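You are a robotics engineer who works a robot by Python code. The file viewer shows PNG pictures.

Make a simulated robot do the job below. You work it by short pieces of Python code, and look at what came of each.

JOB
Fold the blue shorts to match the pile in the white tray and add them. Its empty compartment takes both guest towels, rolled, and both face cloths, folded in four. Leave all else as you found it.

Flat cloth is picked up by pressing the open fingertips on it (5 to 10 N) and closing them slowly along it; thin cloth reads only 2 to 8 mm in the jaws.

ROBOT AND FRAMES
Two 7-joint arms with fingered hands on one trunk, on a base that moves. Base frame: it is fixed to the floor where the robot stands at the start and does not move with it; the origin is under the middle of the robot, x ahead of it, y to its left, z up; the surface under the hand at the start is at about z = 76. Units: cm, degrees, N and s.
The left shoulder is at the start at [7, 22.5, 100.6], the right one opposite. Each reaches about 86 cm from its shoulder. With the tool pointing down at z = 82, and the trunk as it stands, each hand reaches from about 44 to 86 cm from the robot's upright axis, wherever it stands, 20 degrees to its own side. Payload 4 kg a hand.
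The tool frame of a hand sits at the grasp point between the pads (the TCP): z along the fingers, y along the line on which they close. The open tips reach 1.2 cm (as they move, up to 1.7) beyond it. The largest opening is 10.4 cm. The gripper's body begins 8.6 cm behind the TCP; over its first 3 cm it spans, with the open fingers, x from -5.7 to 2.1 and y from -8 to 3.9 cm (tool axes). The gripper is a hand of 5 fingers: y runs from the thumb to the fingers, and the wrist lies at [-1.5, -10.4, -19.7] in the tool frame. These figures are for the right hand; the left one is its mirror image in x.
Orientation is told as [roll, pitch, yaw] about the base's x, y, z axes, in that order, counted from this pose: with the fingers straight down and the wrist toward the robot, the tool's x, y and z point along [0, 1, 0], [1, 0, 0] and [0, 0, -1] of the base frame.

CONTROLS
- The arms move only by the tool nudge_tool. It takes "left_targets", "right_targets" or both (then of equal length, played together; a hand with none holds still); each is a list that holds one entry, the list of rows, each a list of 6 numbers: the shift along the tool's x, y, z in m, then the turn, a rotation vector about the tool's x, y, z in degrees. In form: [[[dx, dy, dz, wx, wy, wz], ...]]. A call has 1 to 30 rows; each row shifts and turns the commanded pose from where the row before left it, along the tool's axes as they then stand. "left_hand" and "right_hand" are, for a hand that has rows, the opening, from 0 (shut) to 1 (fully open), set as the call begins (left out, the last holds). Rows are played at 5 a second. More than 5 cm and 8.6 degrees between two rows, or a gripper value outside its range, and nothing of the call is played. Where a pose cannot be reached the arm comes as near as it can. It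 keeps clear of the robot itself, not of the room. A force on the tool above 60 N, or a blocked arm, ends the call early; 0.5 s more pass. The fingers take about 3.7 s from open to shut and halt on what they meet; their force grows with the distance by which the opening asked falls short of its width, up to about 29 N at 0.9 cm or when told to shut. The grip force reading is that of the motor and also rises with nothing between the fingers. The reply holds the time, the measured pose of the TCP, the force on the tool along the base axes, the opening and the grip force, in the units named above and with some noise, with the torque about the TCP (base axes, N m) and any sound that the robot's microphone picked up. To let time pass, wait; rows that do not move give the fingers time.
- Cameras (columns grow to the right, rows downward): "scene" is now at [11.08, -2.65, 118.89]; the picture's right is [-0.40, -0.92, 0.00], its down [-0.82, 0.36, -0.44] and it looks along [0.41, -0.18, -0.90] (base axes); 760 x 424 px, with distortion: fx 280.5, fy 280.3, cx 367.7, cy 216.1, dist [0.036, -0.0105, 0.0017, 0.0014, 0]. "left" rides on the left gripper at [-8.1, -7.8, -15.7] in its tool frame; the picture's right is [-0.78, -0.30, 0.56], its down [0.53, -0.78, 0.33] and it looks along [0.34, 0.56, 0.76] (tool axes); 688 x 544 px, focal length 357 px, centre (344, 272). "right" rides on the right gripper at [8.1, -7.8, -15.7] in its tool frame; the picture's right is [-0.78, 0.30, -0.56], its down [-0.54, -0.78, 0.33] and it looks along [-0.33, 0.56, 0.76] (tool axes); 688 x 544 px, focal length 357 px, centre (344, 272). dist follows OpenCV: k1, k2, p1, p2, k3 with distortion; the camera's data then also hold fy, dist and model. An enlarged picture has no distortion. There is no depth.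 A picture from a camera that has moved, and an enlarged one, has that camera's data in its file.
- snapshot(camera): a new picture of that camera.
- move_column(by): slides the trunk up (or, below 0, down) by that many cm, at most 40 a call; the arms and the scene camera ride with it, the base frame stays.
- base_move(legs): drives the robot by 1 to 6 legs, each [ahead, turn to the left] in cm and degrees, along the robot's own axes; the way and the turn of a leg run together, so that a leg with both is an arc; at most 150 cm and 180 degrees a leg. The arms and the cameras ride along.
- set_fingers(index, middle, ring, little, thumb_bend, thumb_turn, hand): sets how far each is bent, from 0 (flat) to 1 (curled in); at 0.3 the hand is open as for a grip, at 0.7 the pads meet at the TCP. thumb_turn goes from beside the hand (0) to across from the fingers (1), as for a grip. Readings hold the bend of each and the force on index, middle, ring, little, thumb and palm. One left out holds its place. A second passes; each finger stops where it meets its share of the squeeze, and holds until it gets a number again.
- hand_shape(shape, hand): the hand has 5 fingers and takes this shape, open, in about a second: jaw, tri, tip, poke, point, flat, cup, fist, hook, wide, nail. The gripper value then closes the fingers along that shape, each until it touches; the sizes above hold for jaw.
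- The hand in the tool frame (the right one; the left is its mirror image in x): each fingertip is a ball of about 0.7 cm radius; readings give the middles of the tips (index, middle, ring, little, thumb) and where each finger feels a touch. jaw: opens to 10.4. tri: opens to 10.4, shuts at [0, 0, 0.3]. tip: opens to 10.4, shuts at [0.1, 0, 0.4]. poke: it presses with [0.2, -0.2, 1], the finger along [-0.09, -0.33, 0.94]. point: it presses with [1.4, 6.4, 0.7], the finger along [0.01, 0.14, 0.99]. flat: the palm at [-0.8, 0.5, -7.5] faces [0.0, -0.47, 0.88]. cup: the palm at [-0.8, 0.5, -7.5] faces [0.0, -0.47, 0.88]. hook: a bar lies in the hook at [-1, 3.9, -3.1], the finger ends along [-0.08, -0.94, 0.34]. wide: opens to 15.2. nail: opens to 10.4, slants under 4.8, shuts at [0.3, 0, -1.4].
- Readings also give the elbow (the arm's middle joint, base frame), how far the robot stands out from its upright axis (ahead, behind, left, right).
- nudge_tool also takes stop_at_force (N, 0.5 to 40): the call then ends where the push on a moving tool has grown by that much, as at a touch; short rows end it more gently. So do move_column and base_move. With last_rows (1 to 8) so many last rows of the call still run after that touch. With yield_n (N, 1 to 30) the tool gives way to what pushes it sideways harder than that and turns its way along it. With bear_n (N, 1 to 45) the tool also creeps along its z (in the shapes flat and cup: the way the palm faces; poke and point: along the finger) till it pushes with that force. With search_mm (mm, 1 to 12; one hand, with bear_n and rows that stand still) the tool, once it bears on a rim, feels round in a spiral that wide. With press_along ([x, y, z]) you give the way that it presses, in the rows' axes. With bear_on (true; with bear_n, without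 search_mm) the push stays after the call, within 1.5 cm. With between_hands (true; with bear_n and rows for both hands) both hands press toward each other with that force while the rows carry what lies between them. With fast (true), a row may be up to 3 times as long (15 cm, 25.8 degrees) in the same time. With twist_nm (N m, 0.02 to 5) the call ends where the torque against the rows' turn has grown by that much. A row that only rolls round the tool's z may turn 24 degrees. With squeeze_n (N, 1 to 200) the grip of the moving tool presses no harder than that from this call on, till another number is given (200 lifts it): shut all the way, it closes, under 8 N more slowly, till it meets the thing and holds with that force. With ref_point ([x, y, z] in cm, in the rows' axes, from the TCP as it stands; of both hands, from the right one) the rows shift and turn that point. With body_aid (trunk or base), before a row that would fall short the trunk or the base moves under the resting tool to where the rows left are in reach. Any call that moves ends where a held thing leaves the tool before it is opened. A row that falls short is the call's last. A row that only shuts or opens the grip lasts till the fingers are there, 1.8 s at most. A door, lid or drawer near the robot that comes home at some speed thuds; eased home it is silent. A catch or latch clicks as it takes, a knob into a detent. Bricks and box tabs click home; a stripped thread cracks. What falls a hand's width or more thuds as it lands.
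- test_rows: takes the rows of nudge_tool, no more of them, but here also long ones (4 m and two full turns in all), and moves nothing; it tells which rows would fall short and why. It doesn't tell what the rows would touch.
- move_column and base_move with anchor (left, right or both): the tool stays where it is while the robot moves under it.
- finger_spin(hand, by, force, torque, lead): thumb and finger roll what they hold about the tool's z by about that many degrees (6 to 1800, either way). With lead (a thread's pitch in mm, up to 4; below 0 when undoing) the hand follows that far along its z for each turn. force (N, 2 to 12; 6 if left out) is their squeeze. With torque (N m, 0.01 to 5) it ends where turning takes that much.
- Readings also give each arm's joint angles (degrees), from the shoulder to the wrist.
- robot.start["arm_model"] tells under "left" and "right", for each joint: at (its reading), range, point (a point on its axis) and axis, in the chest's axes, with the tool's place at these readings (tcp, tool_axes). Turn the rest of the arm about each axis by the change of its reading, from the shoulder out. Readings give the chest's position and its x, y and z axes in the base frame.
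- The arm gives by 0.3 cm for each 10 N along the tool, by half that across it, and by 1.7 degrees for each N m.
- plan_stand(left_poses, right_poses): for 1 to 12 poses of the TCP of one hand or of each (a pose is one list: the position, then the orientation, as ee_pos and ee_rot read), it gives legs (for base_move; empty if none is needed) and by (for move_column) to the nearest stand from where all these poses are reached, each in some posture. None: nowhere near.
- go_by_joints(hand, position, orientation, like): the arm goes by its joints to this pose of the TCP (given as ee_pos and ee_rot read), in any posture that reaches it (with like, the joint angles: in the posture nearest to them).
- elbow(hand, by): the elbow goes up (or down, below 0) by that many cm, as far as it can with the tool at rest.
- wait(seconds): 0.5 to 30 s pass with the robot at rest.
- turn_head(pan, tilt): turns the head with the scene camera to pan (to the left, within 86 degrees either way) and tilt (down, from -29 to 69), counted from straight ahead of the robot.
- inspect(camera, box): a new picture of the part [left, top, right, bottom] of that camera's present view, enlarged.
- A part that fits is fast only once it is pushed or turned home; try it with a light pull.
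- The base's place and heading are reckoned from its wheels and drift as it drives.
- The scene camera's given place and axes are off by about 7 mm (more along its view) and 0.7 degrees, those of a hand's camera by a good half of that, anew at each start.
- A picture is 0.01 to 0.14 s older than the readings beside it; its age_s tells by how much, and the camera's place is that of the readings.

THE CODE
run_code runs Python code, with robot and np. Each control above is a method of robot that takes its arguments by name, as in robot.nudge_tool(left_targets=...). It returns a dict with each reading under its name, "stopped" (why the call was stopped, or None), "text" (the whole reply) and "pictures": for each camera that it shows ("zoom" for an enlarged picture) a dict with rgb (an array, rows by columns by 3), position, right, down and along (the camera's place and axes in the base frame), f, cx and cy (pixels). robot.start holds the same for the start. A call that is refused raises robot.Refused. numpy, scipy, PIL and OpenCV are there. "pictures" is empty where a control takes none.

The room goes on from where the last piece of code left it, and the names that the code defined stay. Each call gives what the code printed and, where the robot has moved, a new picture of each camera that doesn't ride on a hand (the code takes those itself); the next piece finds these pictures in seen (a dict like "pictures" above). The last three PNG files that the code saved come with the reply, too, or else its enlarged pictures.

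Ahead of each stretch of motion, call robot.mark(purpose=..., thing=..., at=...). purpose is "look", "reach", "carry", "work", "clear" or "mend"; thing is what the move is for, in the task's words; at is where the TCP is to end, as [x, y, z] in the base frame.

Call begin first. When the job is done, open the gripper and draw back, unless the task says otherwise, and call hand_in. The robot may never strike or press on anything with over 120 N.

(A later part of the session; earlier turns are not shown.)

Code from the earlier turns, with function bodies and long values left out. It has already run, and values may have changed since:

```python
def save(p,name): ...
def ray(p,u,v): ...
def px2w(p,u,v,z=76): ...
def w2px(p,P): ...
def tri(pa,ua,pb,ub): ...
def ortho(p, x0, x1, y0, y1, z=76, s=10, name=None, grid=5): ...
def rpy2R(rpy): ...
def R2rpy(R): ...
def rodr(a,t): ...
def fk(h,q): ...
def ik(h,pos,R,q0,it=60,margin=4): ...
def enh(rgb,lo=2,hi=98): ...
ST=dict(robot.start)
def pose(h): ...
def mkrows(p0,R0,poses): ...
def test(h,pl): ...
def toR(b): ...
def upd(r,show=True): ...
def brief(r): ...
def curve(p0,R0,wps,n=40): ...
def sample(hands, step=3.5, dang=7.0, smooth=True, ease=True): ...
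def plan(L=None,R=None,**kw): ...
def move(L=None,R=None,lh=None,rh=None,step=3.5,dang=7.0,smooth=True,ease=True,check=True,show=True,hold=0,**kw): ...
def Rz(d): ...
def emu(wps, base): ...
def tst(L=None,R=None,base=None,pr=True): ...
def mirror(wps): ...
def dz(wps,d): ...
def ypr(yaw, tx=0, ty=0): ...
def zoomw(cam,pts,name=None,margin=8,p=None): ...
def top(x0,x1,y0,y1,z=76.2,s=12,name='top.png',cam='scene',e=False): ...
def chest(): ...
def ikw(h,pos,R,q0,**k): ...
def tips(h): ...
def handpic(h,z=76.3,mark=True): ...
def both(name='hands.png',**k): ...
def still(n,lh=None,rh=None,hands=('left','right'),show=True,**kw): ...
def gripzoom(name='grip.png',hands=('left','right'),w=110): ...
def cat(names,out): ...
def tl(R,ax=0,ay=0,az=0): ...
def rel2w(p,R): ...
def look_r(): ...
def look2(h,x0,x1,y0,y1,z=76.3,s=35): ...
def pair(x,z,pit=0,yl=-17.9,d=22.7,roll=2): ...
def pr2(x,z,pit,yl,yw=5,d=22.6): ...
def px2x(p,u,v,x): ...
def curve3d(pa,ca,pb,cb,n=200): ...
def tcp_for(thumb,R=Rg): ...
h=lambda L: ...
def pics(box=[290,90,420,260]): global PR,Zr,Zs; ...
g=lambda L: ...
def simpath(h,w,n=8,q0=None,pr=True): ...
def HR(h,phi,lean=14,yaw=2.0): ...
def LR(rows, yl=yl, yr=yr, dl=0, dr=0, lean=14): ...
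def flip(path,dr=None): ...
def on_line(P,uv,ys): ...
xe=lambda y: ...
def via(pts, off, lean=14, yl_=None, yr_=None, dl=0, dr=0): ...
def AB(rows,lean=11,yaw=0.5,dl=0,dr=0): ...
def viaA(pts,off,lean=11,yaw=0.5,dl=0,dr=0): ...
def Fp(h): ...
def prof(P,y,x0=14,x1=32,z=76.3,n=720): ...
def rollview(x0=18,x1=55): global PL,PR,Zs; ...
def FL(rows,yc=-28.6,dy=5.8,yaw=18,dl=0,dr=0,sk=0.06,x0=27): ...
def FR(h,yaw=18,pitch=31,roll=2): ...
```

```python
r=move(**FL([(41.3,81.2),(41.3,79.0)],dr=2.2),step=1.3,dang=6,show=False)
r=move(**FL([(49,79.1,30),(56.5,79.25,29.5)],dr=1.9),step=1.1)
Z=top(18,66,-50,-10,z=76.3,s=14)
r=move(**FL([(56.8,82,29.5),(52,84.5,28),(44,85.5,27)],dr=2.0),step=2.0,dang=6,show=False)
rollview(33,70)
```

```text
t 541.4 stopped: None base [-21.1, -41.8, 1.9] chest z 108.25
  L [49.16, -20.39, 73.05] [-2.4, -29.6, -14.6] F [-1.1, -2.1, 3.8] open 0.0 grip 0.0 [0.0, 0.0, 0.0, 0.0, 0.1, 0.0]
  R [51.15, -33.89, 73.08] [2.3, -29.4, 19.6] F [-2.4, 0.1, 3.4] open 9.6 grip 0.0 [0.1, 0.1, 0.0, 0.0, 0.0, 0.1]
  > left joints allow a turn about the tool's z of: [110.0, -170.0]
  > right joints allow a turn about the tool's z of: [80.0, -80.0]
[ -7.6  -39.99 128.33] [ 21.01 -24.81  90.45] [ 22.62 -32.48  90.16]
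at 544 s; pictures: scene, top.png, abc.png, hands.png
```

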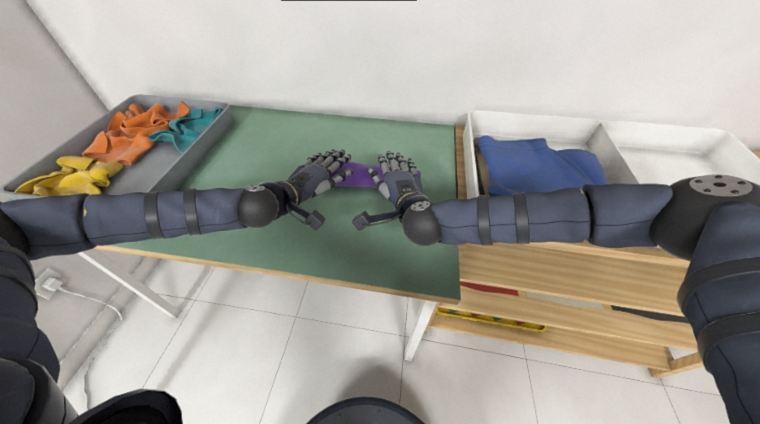

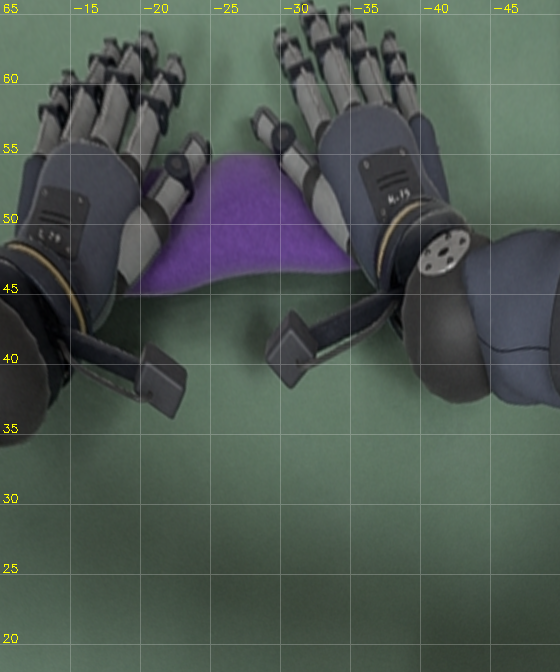

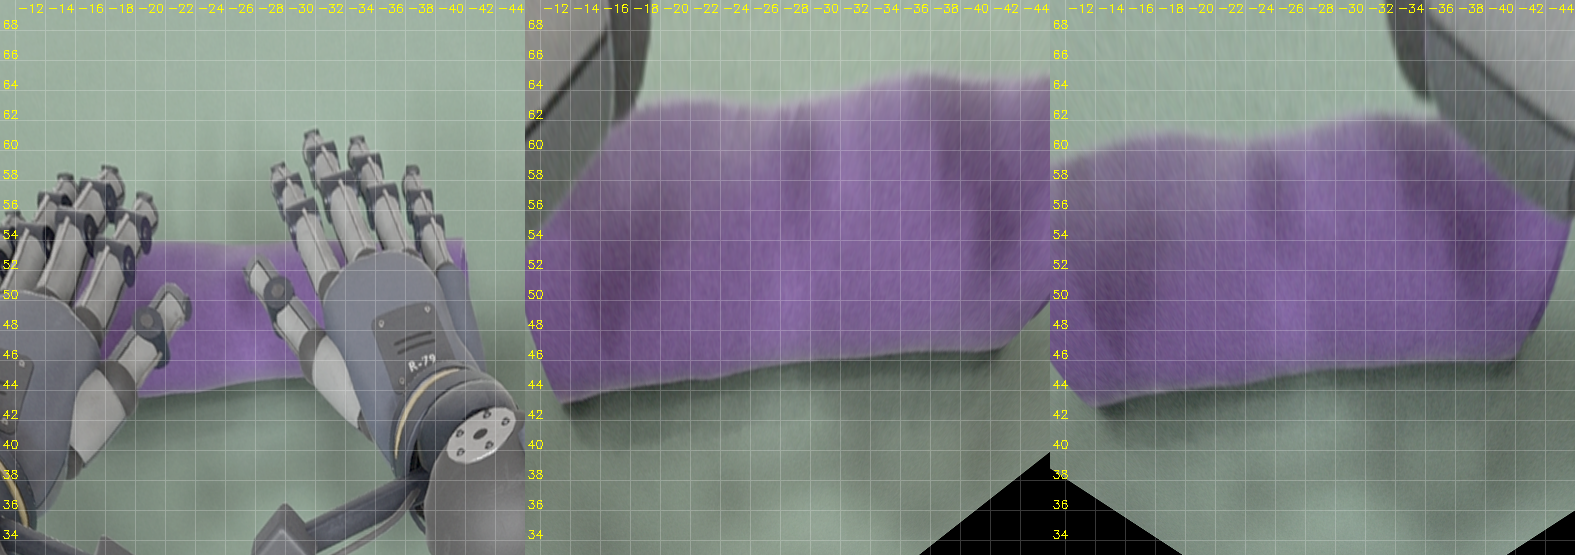

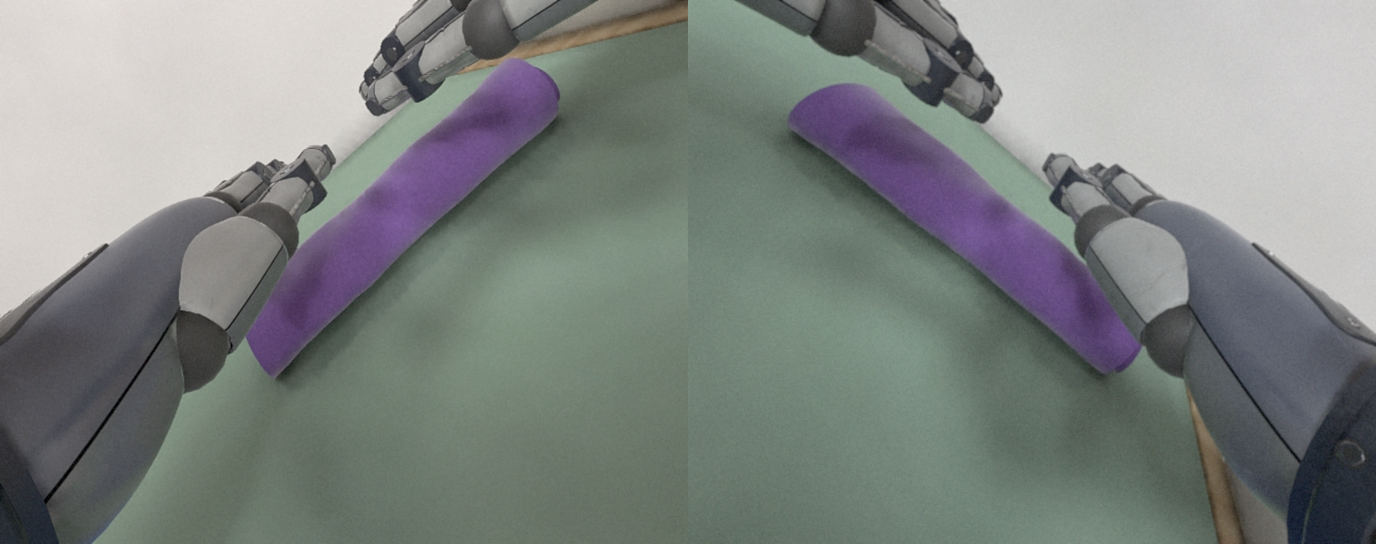

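```python
print(pose('left'), pose('right'))
print({k:(v if not isinstance(v,(dict,list,np.ndarray)) else '...') for k,v in ST.items()} if isinstance(ST,dict) else type(ST))
p=robot.snapshot(camera='scene')['pictures']['scene']
from PIL import Image
Image.fromarray(p['rgb']).resize((1520,848),Image.LANCZOS).save('s.png')
```

```text
(array([ 36.53, -21.06,  79.61]), array([[ 0.26239168,  0.86645591,  0.42474082],
       [ 0.9641743 , -0.21763868, -0.15166189],
       [-0.03896831,  0.449319  , -0.8925211 ]])) (array([ 38.55, -34.85,  79.49]), array([[-0.34568315,  0.84120562,  0.41578391],
       [ 0.93754752,  0.29129356,  0.19013867],
       [ 0.03883054,  0.45554491, -0.88936552]]))
{'stopped': None, 'text': "t: 543.9\nleft_ee_pos: [36.53, -21.06, 79.61]\nleft_ee_rot: [-2.5, -26.7, -14.1]\nleft_ft_force: [-0.5, -2.9, 3.3]\nleft_ft_torque: [0.71, 0.09, 0.51]\nleft_opening: 0.0\nleft_finger_force: 0.1\nleft_shape: flat\nleft_bend: [0.0, 0.0, 0.0, 0.0, 0.33, 0.0]\nleft_finger forces: [0.0, 0.1, 0.0, 0.1, 0.0, 0.0]\nleft_fingertips: [[-1.25, 9.73, -2.48], [1.07, 10.65, -1.93], [3.3, 9.78, -2.34], [5.49, 7.59, -3.64], [-4.11, 5.61, -4.77]]\nleft_joint angles: [67.8, 60.5, -93.2, 115.2, 3.1, -38.3, 84.0]\nleft_elbow: [1.2, 9.1, 101.4]\nright_ee_pos: [38.55, -34.85, 79.49]\nright_ee_rot: [2.5, -27.1, 19.1]\nright_ft_force: [0.7, -0.3, 0.2]\nright_ft_torque: [0.0, 0.07, -0.05]\nright_opening: 9.6\nright_finger_force: 0.1\nright_shape: flat\nright_bend: [0.0, 0.0, 0.0, 0.0, 0.7, 0.0]\nright_finger forces: [0.0, 0.1, 0.0, 0.0, 0.0, 0.0]\nright_fingertips: [[1.23, 9.64, -2.55], [-1.12, 10.64, -2.02], [-3.33, 9.77, -2.42], [-5.46, 7.55, -3.61], [3.96, 5.62, -4.67]]\nright_joint angles: [84.4, 18.0, -112.4, 100.9, 7.4, -60.3, 104.7]\nright_elbow: [19.1, -71.5, 104.4]\nleft joints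 allow a turn about the tool's z of: [320.0, -130.0]\nright joints allow a turn about the tool's z of: [130.0, -210.0]\ntrunk travel left (down, up): [-57.7, 36.3]\nrobot x, y, heading: [-21.1, -41.8, 1.9]\nstands out: [69.0, 27.0, 57.0, 38.0]\nchest position: [-20.64, -41.88, 108.25]\nchest axes: [[0.9994, 0.0341, -0.0003], [-0.0341, 0.9994, -0.0001], [0.0003, 0.0001, 1.0]]\nhead pan, tilt: [10.0, 50.1]", 't': 543.9, 'left_ee_pos': '...', 'left_ee_rot': '...', 'left_ft_force': '...', 'left_ft_torque': '...', 'left_opening': 0.0, 'left_finger_force': 0.1, 'left_shape': 'flat', 'left_bend': '...', 'left_finger forces': '...', 'left_fingertips': '...', 'left_joint angles': '...', 'left_elbow': '...', 'right_ee_pos': '...', 'right_ee_rot': '...', 'right_ft_force': '...', 'right_ft_torque': '...', 'right_opening': 9.6, 'right_finger_force': 0.1, 'right_shape': 'flat', 'right_bend': '...', 'right_finger forces': '...', 'right_fingertips': '...', 'right_joint angles': '...', 'right_elbow': '...', 'trunk travel left (down, up)': '...', 'robot x, y, heading': '...', 'stands out': '...', 'chest position': '...', 'chest axes': '...', 'head pan, tilt': '...', 'pictures': '...', 'arm_model': '...', "left joints allow a turn about the tool's z of": '...', "right joints allow a turn about the tool's z of": '...', 'left_mean force': '...', 'right_mean force': '...', 'left_still pressing with': 4, 'left_touch': '...', 'right_touch': '...'}
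at 544 s; pictures: s.png
```

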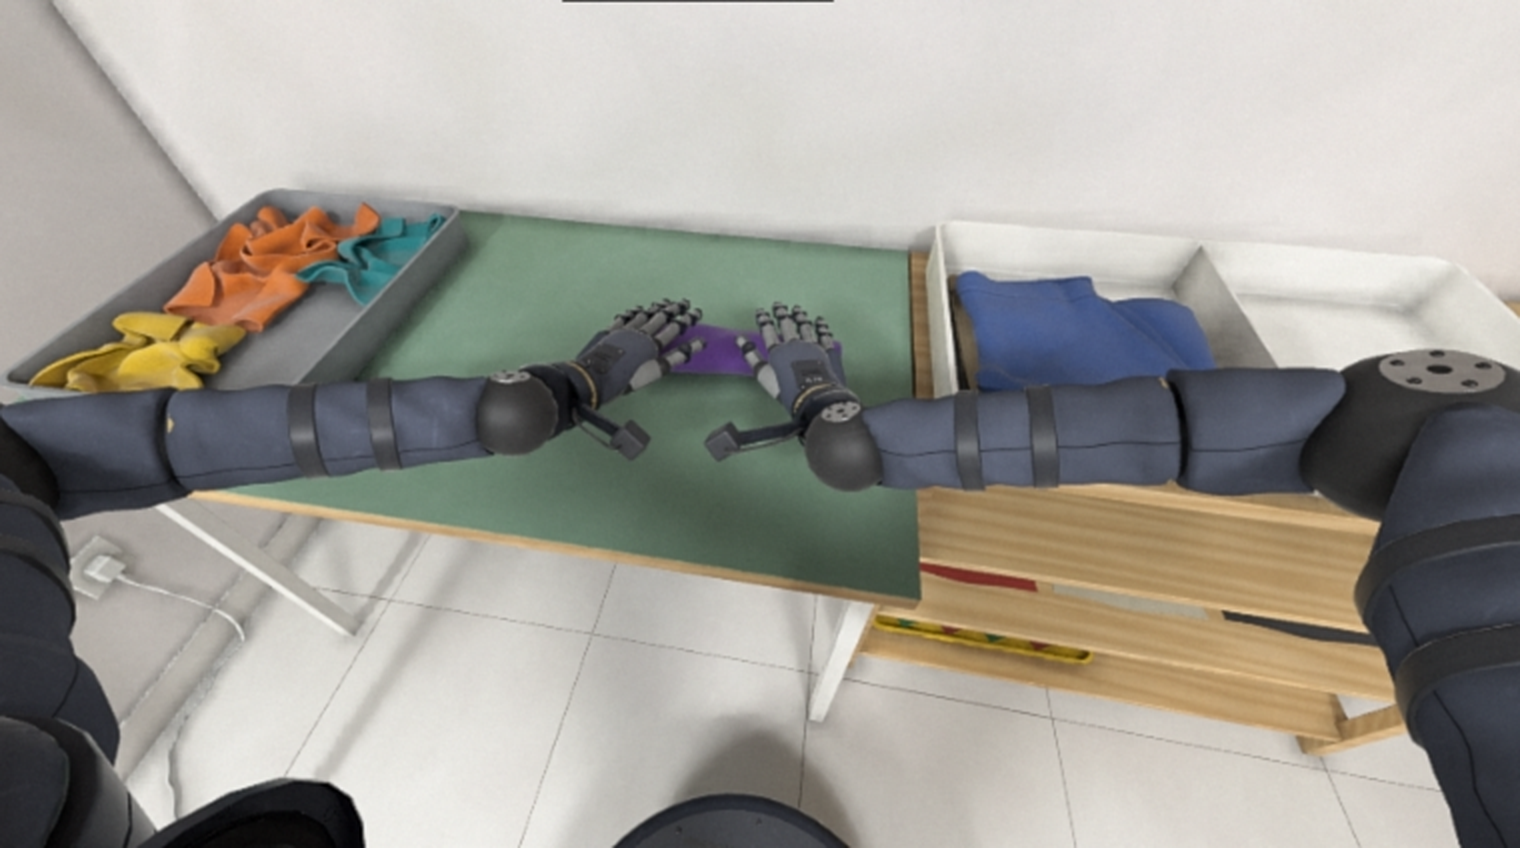

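```python
both('hands.png')
```

```text
at 544 s; pictures: hands.png
```

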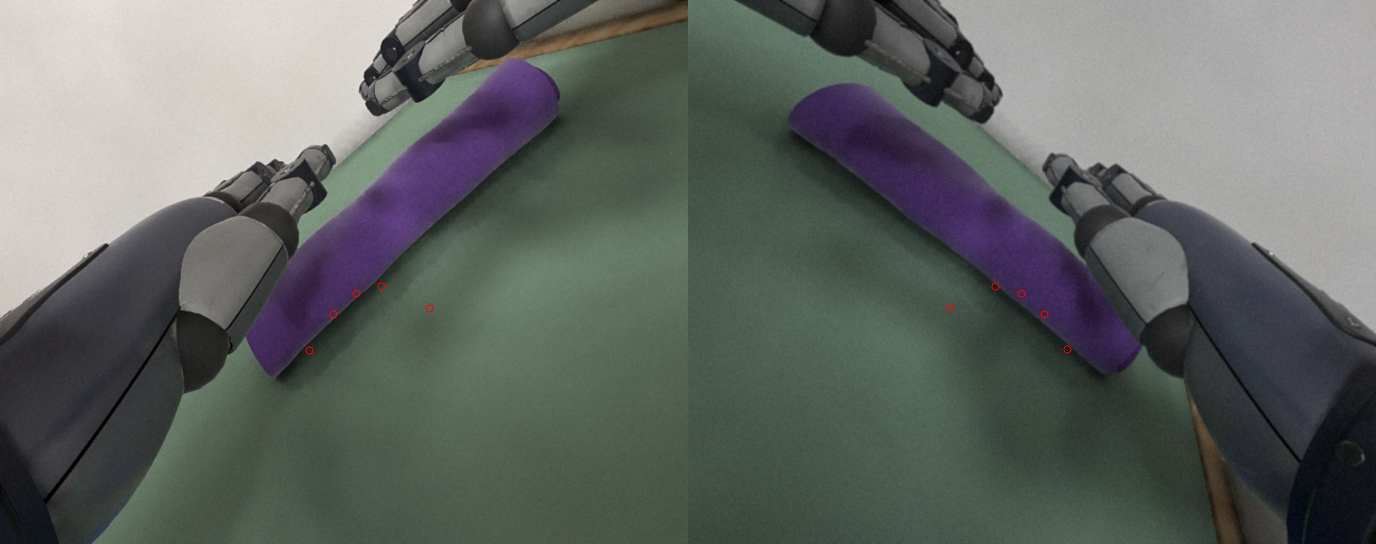

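```python
Z=top(30,82,-125,-55,z=84.7,s=12,name='tray.png')
```

```text
at 544 s; pictures: tray.png
```

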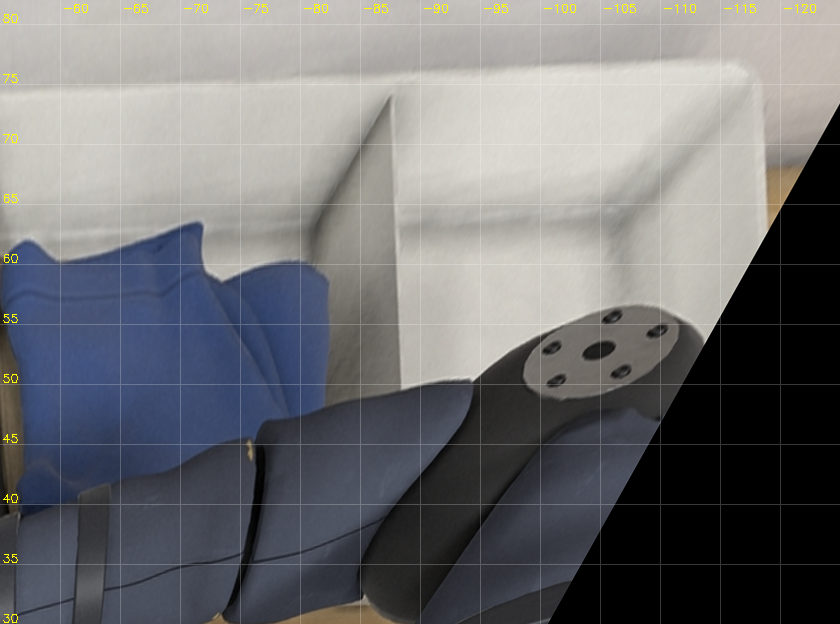

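```python
Rg=HR('right',0,10,4)
wR=[([42,-31,86],HR('right',16,5,12)),([47.6,-26.7,87.5],Rg)]
wL=[([36,-16,87],HR('left',22,5,-6)),([34,0,96],HR('left',15,10,15))]
simpath('right',wR+[([48.1,-26.7,78],Rg)]);simpath('left',wL)
tst(L=wL,R=wR)
Rp=Rz(-88)@ypr(0,10,-8)
for b in ([-6.5,-41.3,1.9],[-6.5,-40,10]):
    tst(R=[([50,-40,96],HR('right',0,10,-5)),([55,-85,97],Rz(-60)@ypr(0,10,-5)),([55,-113.5,88],Rp),([55,-110.5,78.4],Rp)],base=b)
```

```text
[  93.6    9.3 -105.7   87.7   38.5  -59.    91.9] 0.0 elbow [ 20.  -66.4 109.8]
[ 91.9  -6.2 -97.7  50.3  67.9 -57.9  66.9] 0.01 elbow [ 19.5 -57.5 109.1]
[  82.8   -9.2 -101.8   42.9   63.3  -49.6   67.7] 0.02 elbow [ 18.8 -55.8 103.8]
[ 81.9  68.4 -94.2 119.9  28.1 -43.1  72.9] 0.0 elbow [ -1.6  11.3 106.1]
[ 95.5  83.7 -89.4 113.6  59.8 -52.5  55.4] 0.0 elbow [-10.   13.6 108.8]
every row is in reach
every row is in reach
every row is in reach
at 544 s; pictures: scene
```

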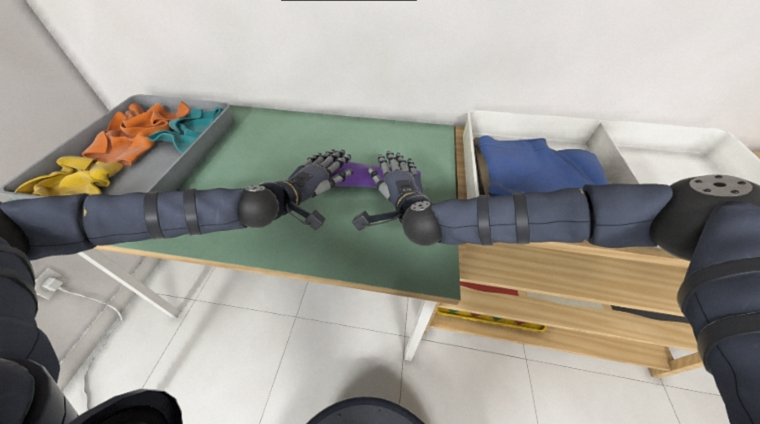

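```python
robot.mark(purpose='reach',thing='purple guest towel (rolled)',at=[48.1,-26.7,78.0])
wL=[([36,-13,88],HR('left',22,5,-4)),([34,0,96],HR('left',15,10,15))]
wR=[([42,-32,85],HR('right',16,5,12)),([47.8,-26.7,86],Rg)]
r=move(L=wL,R=wR,show=False)
upd(robot.hand_shape(shape='jaw',hand='right'))
print(tips('right').round(1))
P,im=handpic('right',z=76.3);Image.fromarray((255*(im/255.)**0.7).astype(np.uint8)).save('r.png')
Z=top(35,62,-48,-8,z=78.5,s=20,e=True)
```

```text
t 547.1 stopped: None base [-21.1, -41.8, 1.9] chest z 108.43
  L [33.96, -0.02, 95.99] [-9.8, -15.0, 14.9] F [0.4, -0.2, 1.8] open 0.0 grip 0.0 [0.0, 0.1, 0.0, 0.0, 0.1, 0.1]
  R [47.76, -26.59, 85.92] [9.9, 0.1, 4.2] F [0.3, -1.2, 0.1] open 9.79 grip 0.0 [0.0, 0.1, 0.0, 0.0, 0.1, 0.0]
[[ 53.7 -25.5  85.9]
 [ 53.7 -27.1  85.3]
 [ 54.7 -28.9  85.7]
 [ 54.2 -31.   87.3]
 [ 42.5 -26.   85.7]]
at 547 s; pictures: scene, r.png, top.png
```

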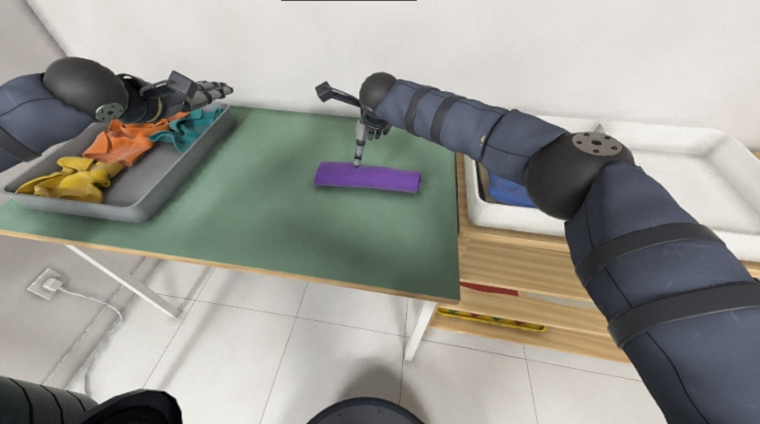

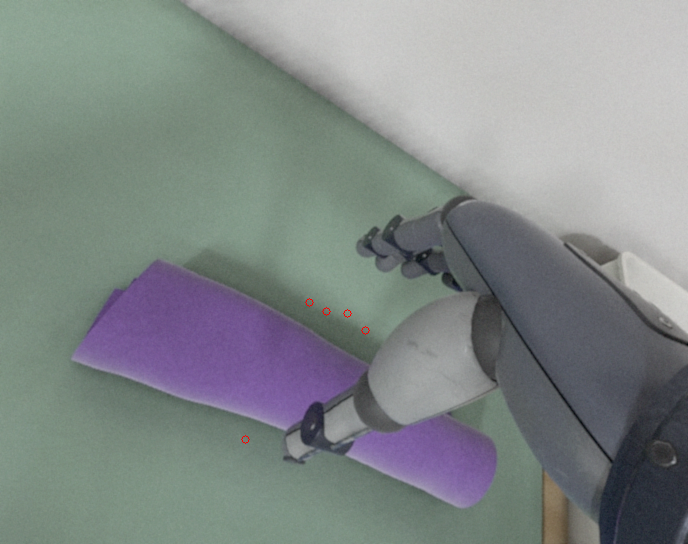

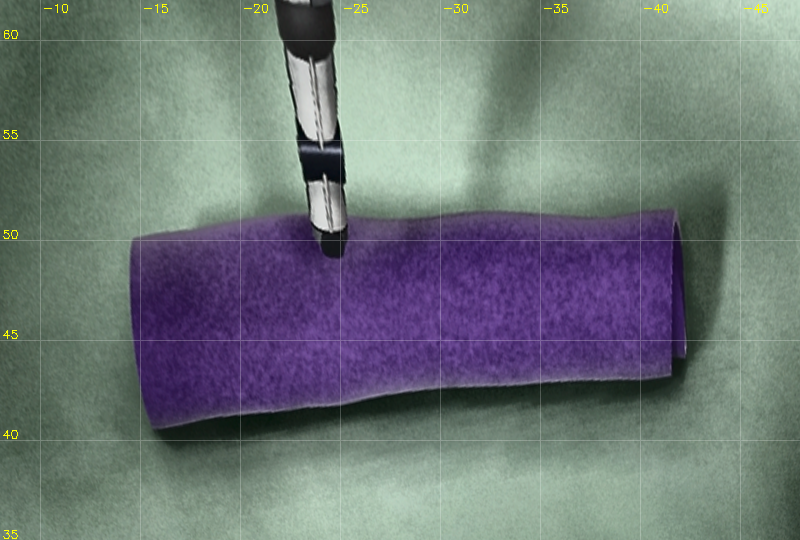

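```python
r=move(R=[([48.3,-27.0,78.05],Rg)],rh=0.95,show=True)
print(tips('right').round(1))
r=still(9,rh=0.3,hands=('right',),squeeze_n=6)
print(tips('right').round(1))
P,im=handpic('right',z=76.3,mark=False);Image.fromarray((255*(im/255.)**0.7).astype(np.uint8)).save('r.png')
Z=top(35,62,-48,-8,z=78.5,s=20,e=True)
```

```text
t 548.4 stopped: None base [-21.1, -41.8, 1.9] chest z 108.26
  L [33.97, -0.02, 95.99] [-9.8, -15.1, 14.9] F [0.6, 0.1, 2.2] open 0.0 grip 0.2 [0.0, 0.0, 0.0, 0.0, 0.0, 0.0]
  R [48.29, -27.05, 78.01] [10.0, 0.1, 4.2] F [-0.1, -0.2, 0.6] open 9.55 grip 0.0 [0.0, 0.0, 0.1, 0.0, 0.0, 0.0]
  > right joints allow a turn about the tool's z of: [20.0, -50.0]
[[ 53.9 -26.   77.9]
 [ 54.  -27.7  77.4]
 [ 54.2 -29.4  77.5]
 [ 53.7 -31.   78.9]
 [ 42.5 -27.3  77.8]]
t 551.4 stopped: None base [-21.1, -41.8, 1.9] chest z 108.26
  L [33.94, -0.03, 96.01] [-9.8, -15.1, 14.9] F [0.5, 0.0, 2.5] open 0.0 grip 0.2 [0.0, 0.0, 0.0, 0.1, 0.0, 0.1]
  R [48.28, -27.07, 78.13] [10.0, 0.1, 4.2] F [0.5, 0.5, 2.1] open 2.88 grip 0.1 [0.0, 0.1, 0.1, 0.1, 0.0, 0.1]
  > right joints allow a turn about the tool's z of: [20.0, -50.0]
[[ 50.4 -26.2  77.8]
 [ 50.5 -27.9  77.6]
 [ 50.1 -29.8  77.7]
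 [ 50.3 -31.4  78.6]
 [ 45.9 -27.2  77.8]]
at 551 s; pictures: scene, r.png, top.png
```

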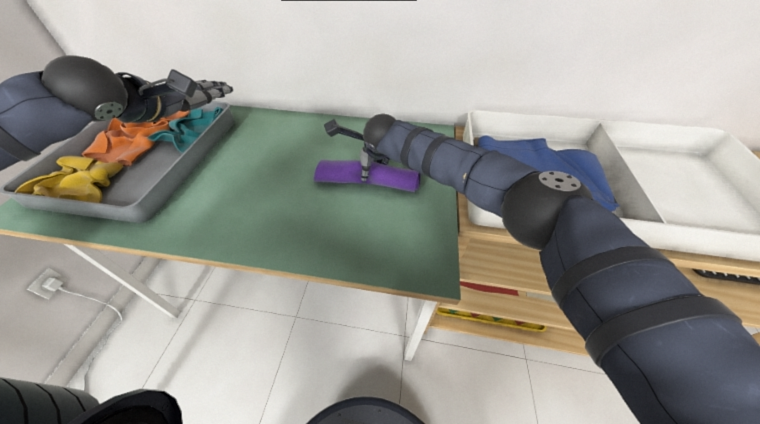

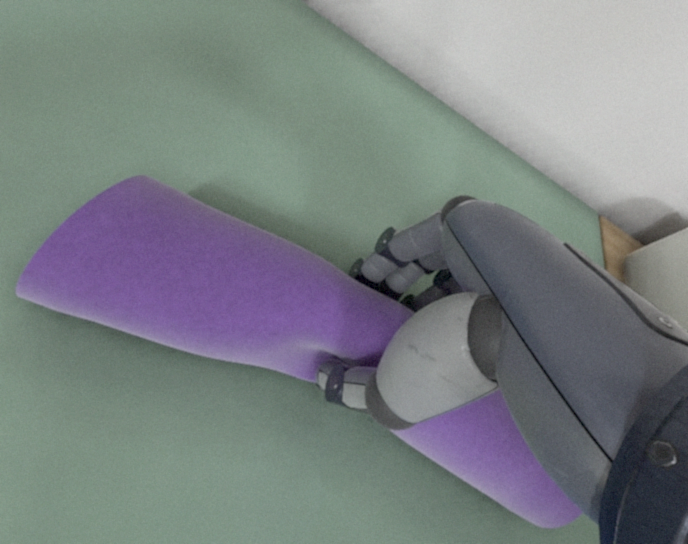

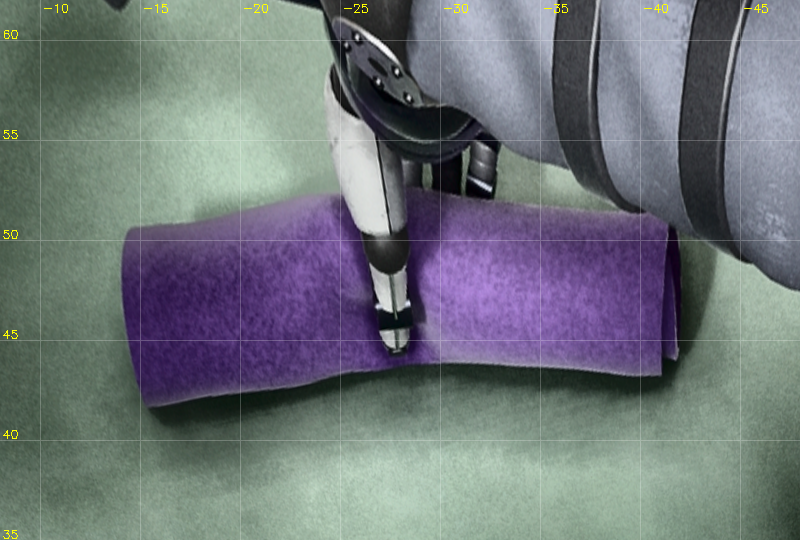

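```python
r=move(R=[([48.3,-27.0,77.55],Rg)],rh=0.16,squeeze_n=6,hold=4,ease=False,step=0.2)
print(tips('right').round(1))
P,im=handpic('right',z=76.3,mark=False);Image.fromarray((255*(im/255.)**0.7).astype(np.uint8)).save('r.png')
```

```text
t 553.0 stopped: None base [-21.1, -41.8, 1.9] chest z 108.26
  L [33.88, -0.04, 96.05] [-9.8, -15.1, 14.9] F [0.4, 0.0, 2.5] open 0.0 grip 0.0 [0.1, 0.1, 0.1, 0.0, 0.1, 0.0]
  R [48.26, -26.97, 77.83] [10.0, 0.0, 3.7] F [-0.9, -0.6, 6.9] open 2.75 grip 6.1 [0.1, 0.0, 0.0, 0.1, 0.0, 0.1]
  > right joints allow a turn about the tool's z of: [20.0, -40.0]
[[ 50.2 -26.3  77.6]
 [ 50.2 -27.9  77.3]
 [ 50.  -29.6  77.2]
 [ 50.3 -31.3  78.1]
 [ 46.3 -27.   77.6]]
at 553 s; pictures: scene, r.png
```

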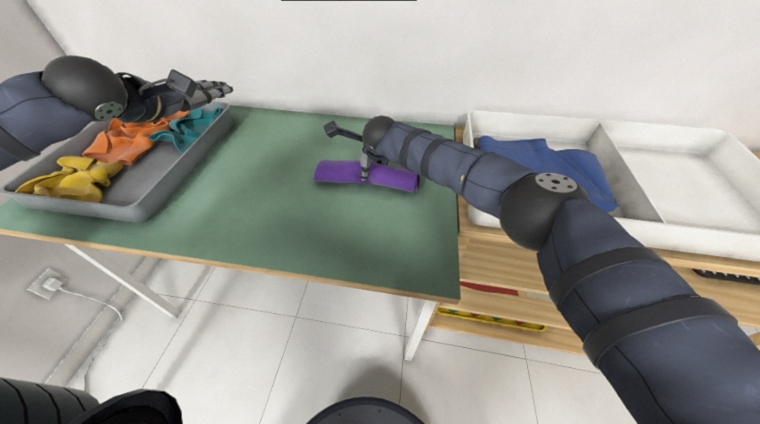

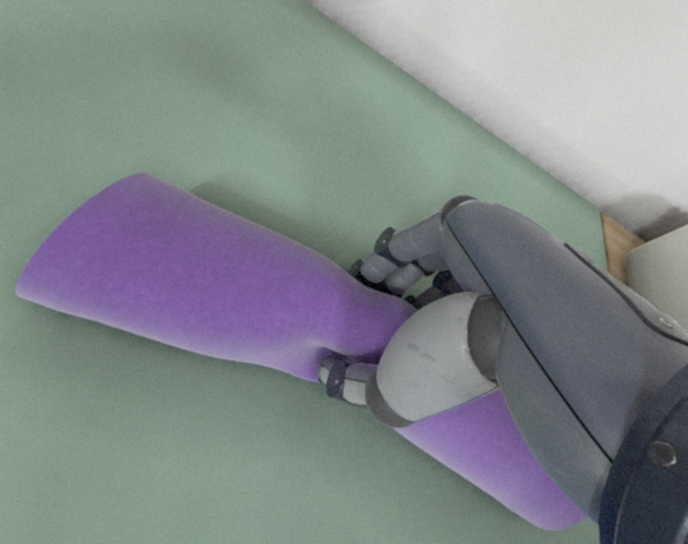

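```python
robot.mark(purpose='carry',thing='purple guest towel (rolled)',at=[55,-110.5,78.4])
r=move(R=[([48.3,-27.0,78.3],Rg)],rh=0.16,squeeze_n=6,hold=3,ease=False,step=0.25)
r=move(R=[([47.5,-27.3,84],Rg)],step=1.2)
print(tips('right').round(1))
P,im=handpic('right',z=76.3,mark=False);Image.fromarray((255*(im/255.)**0.7).astype(np.uint8)).save('r.png')
Z=zoomw('scene',[[40,-8,76],[40,-48,76],[55,-8,92],[55,-48,92]]);Image.fromarray(enh(Z['rgb'])).save('z.png')
```

```text
t 554.1 stopped: None base [-21.1, -41.8, 1.9] chest z 108.26
  L [33.92, -0.01, 96.02] [-9.8, -15.1, 14.9] F [0.5, 0.3, 2.2] open 0.0 grip 0.1 [0.0, 0.0, 0.1, 0.0, 0.0, 0.1]
  R [48.36, -26.94, 78.07] [10.0, 0.1, 4.2] F [-1.4, 0.9, 2.8] open 2.5 grip 5.9 [0.0, 0.0, 0.1, 0.0, 0.1, 0.0]
  > right joints allow a turn about the tool's z of: [20.0, -50.0]
t 556.0 stopped: None base [-21.1, -41.8, 1.9] chest z 108.25
  L [33.97, -0.02, 95.99] [-9.8, -15.0, 14.9] F [0.5, -0.1, 2.4] open 0.0 grip 0.0 [0.0, 0.0, 0.1, 0.0, 0.0, 0.0]
  R [47.55, -27.34, 83.84] [10.0, 0.1, 4.1] F [1.3, -0.6, -1.7] open 1.86 grip 6.1 [0.0, 0.1, 0.0, 0.0, 0.0, 0.0]
  > right joints allow a turn about the tool's z of: [30.0, -70.0]
[[ 49.1 -26.6  83.5]
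 [ 49.1 -28.2  83.4]
 [ 48.9 -30.   83.2]
 [ 49.2 -31.7  84.3]
 [ 46.1 -27.3  83.7]]
at 557 s; pictures: scene, r.png, z.png
```

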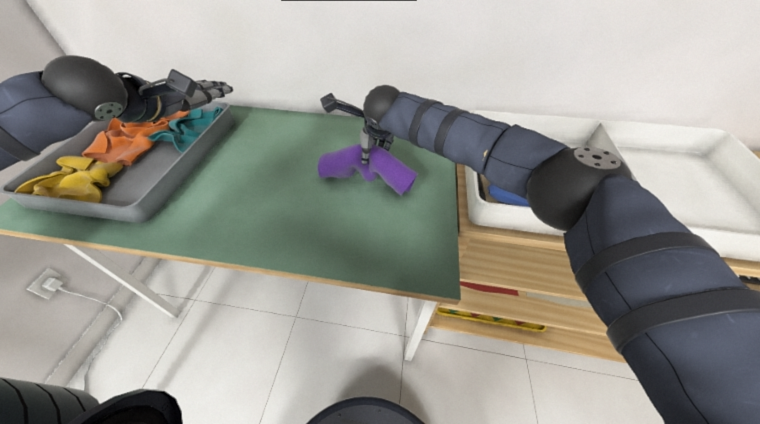

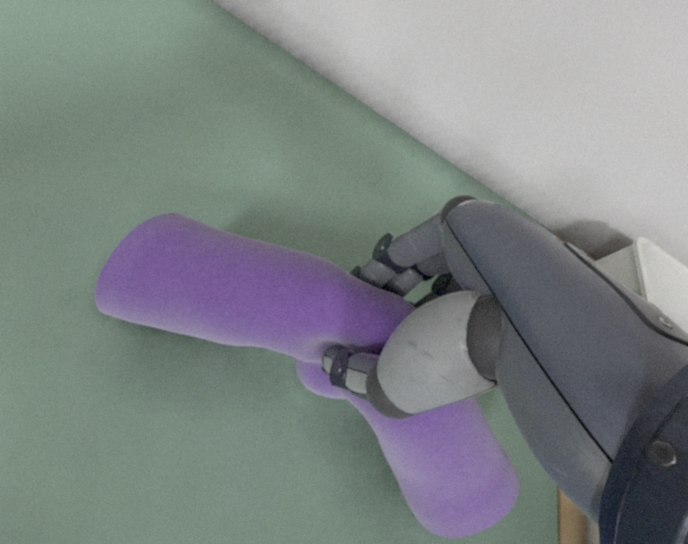

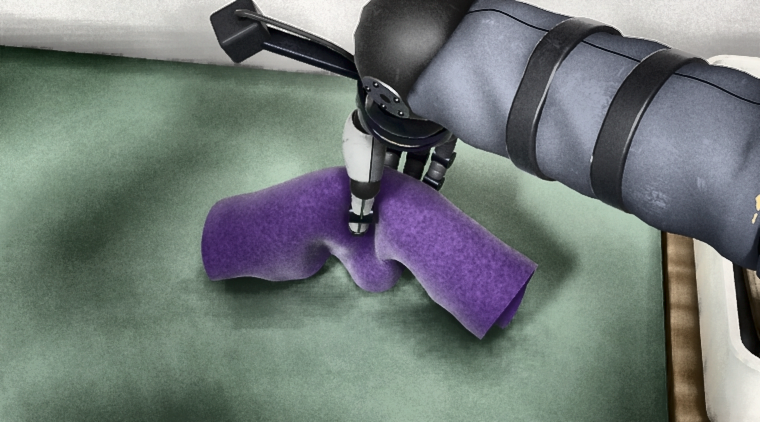

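```python
robot.mark(purpose='mend',thing='purple guest towel (rolled)',at=[48.0,-27.0,78.2])
r=move(R=[([47.9,-27.1,78.25],Rg)],step=1.0)
Z=zoomw('scene',[[40,-8,76],[40,-48,76],[55,-8,92],[55,-48,92]]);Image.fromarray(enh(Z['rgb'])).save('z.png')
P,im=handpic('right',z=76.3,mark=False);Image.fromarray((255*(im/255.)**0.7).astype(np.uint8)).save('r.png')
T=top(28,82,-125,-80,z=84.7,s=14,name='a.png',e=True);ortho(T,28,82,-125,-80,z=76.5,s=14,name='b.png');cat(['a.png','b.png'],'ab.png');print(T['position'])
```

```text
t 558.4 stopped: None base [-21.1, -41.8, 1.9] chest z 108.25
  L [33.95, -0.02, 95.99] [-9.8, -15.1, 14.9] F [0.4, 0.3, 2.2] open 0.0 grip 0.1 [0.1, 0.1, 0.1, 0.0, 0.0, 0.0]
  R [47.85, -27.1, 78.39] [10.1, -0.3, 3.8] F [1.3, 0.8, 2.9] open 1.39 grip 1.0 [0.0, 0.0, 0.0, 0.1, 0.1, 0.1]
  > right joints allow a turn about the tool's z of: [20.0, -60.0]
[ -7.63 -39.97 128.33]
at 558 s; pictures: scene, z.png, r.png, ab.png
```

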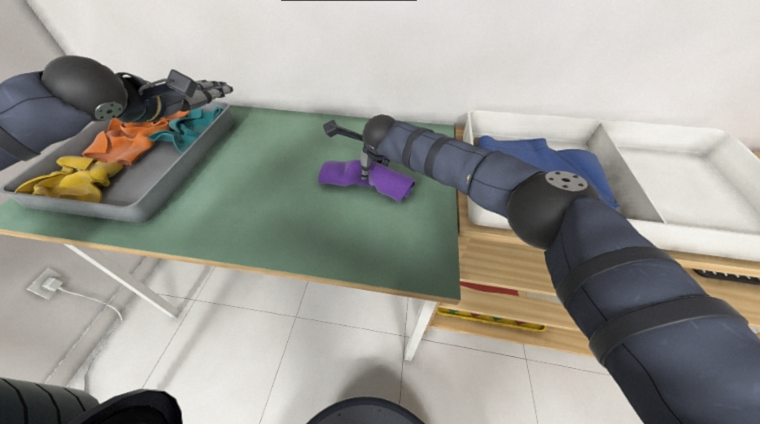

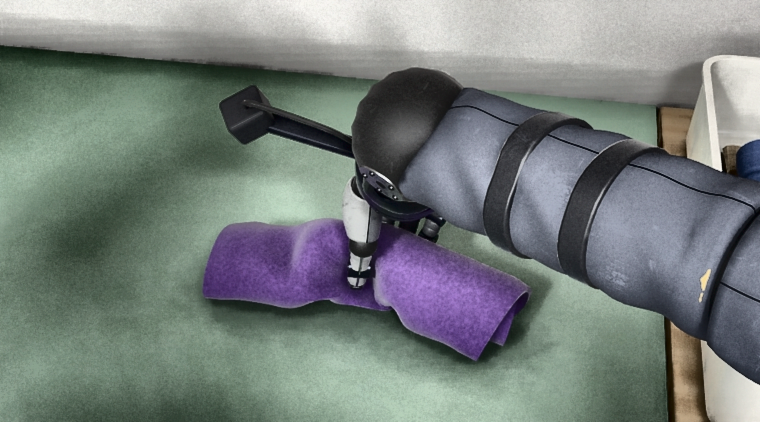

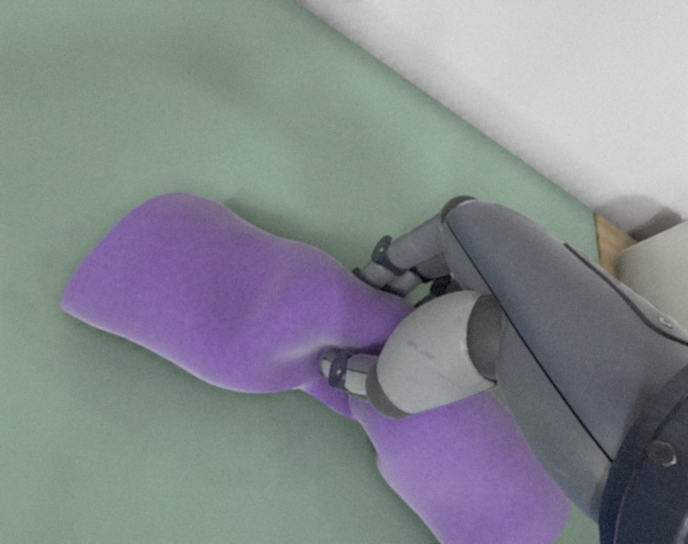

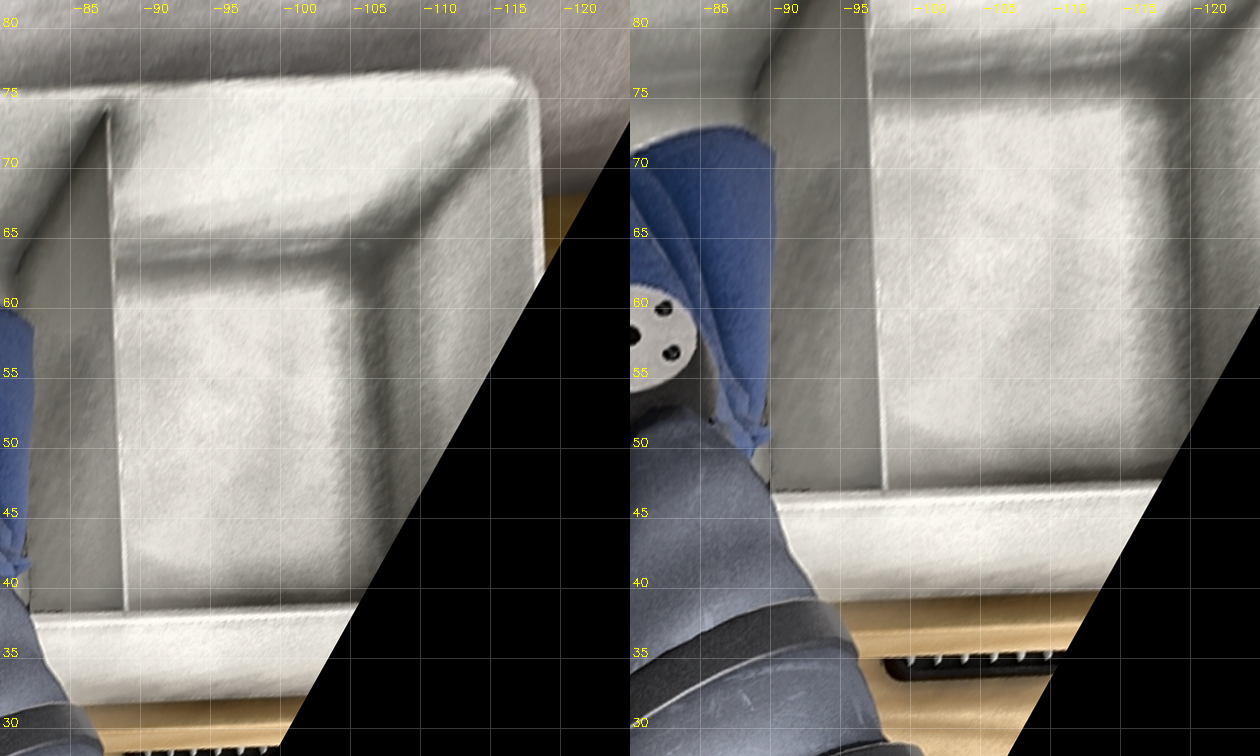

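```python
r=still(6,rh=0.72,hands=('right',),squeeze_n=200,show=False)
upd(robot.hand_shape(shape='jaw',hand='left'),False)
robot.mark(purpose='reach',thing='purple guest towel (rolled)',at=[46,-35,78.0])
RR=HR('right',0,12,-6);RL=HR('left',0,12,4)
wR=[([47.6,-27.6,84],Rg),([46.5,-34.5,88],RR)]
wL=[([40,-8,94],HR('left',10,12,10)),([46.5,-18.5,88],RL)]
simpath('left',wL+[([47,-19,78],RL)]);simpath('right',wR)
r=move(L=wL,R=wR,lh=1.0,rh=1.0)
rollview(34,58)
Z=top(34,58,-46,-11,z=78.5,s=20,e=True)
```

```text
[ 92.   67.4 -87.8 103.9  62.5 -53.8  56.6] 0.02 elbow [ -0.9  11.1 108.8]
[ 88.6  44.4 -90.   83.4  69.8 -54.7  51.5] 0.0 elbow [  9.7   3.4 107.6]
[ 79.5  41.4 -93.2  78.5  62.5 -44.6  54.9] 0.02 elbow [ 10.5   2.1 103.4]
[ 85.1  -4.4 -91.5  51.7  58.5 -58.8  66.6] 0.0 elbow [ 19.5 -58.4 105.4]
[ 89.    8.5 -90.8  70.5  56.1 -67.7  81. ] 0.0 elbow [ 20.1 -65.9 107.7]
t 564.0 stopped: None base [-21.1, -41.8, 1.9] chest z 108.33
  L [46.48, -18.45, 88.11] [-12.2, 0.2, 4.1] F [0.5, -2.0, 5.4] open 10.39 grip 0.0 [0.1, 0.1, 0.1, 0.1, 0.1, 0.0]
  R [46.5, -34.46, 88.01] [11.9, 0.0, -5.7] F [0.6, 0.4, 0.0] open 9.74 grip 0.1 [0.0, 0.0, 0.0, 0.1, 0.0, 0.0]
  > left joints allow a turn about the tool's z of: [90.0, -110.0]
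  > right joints allow a turn about the tool's z of: [60.0, -100.0]
[ -7.61 -39.99 128.4 ] [ 39.11 -23.56 105.21] [ 39.19 -28.99 104.98]
at 568 s; pictures: scene, abc.png, hands.png, top.png
```

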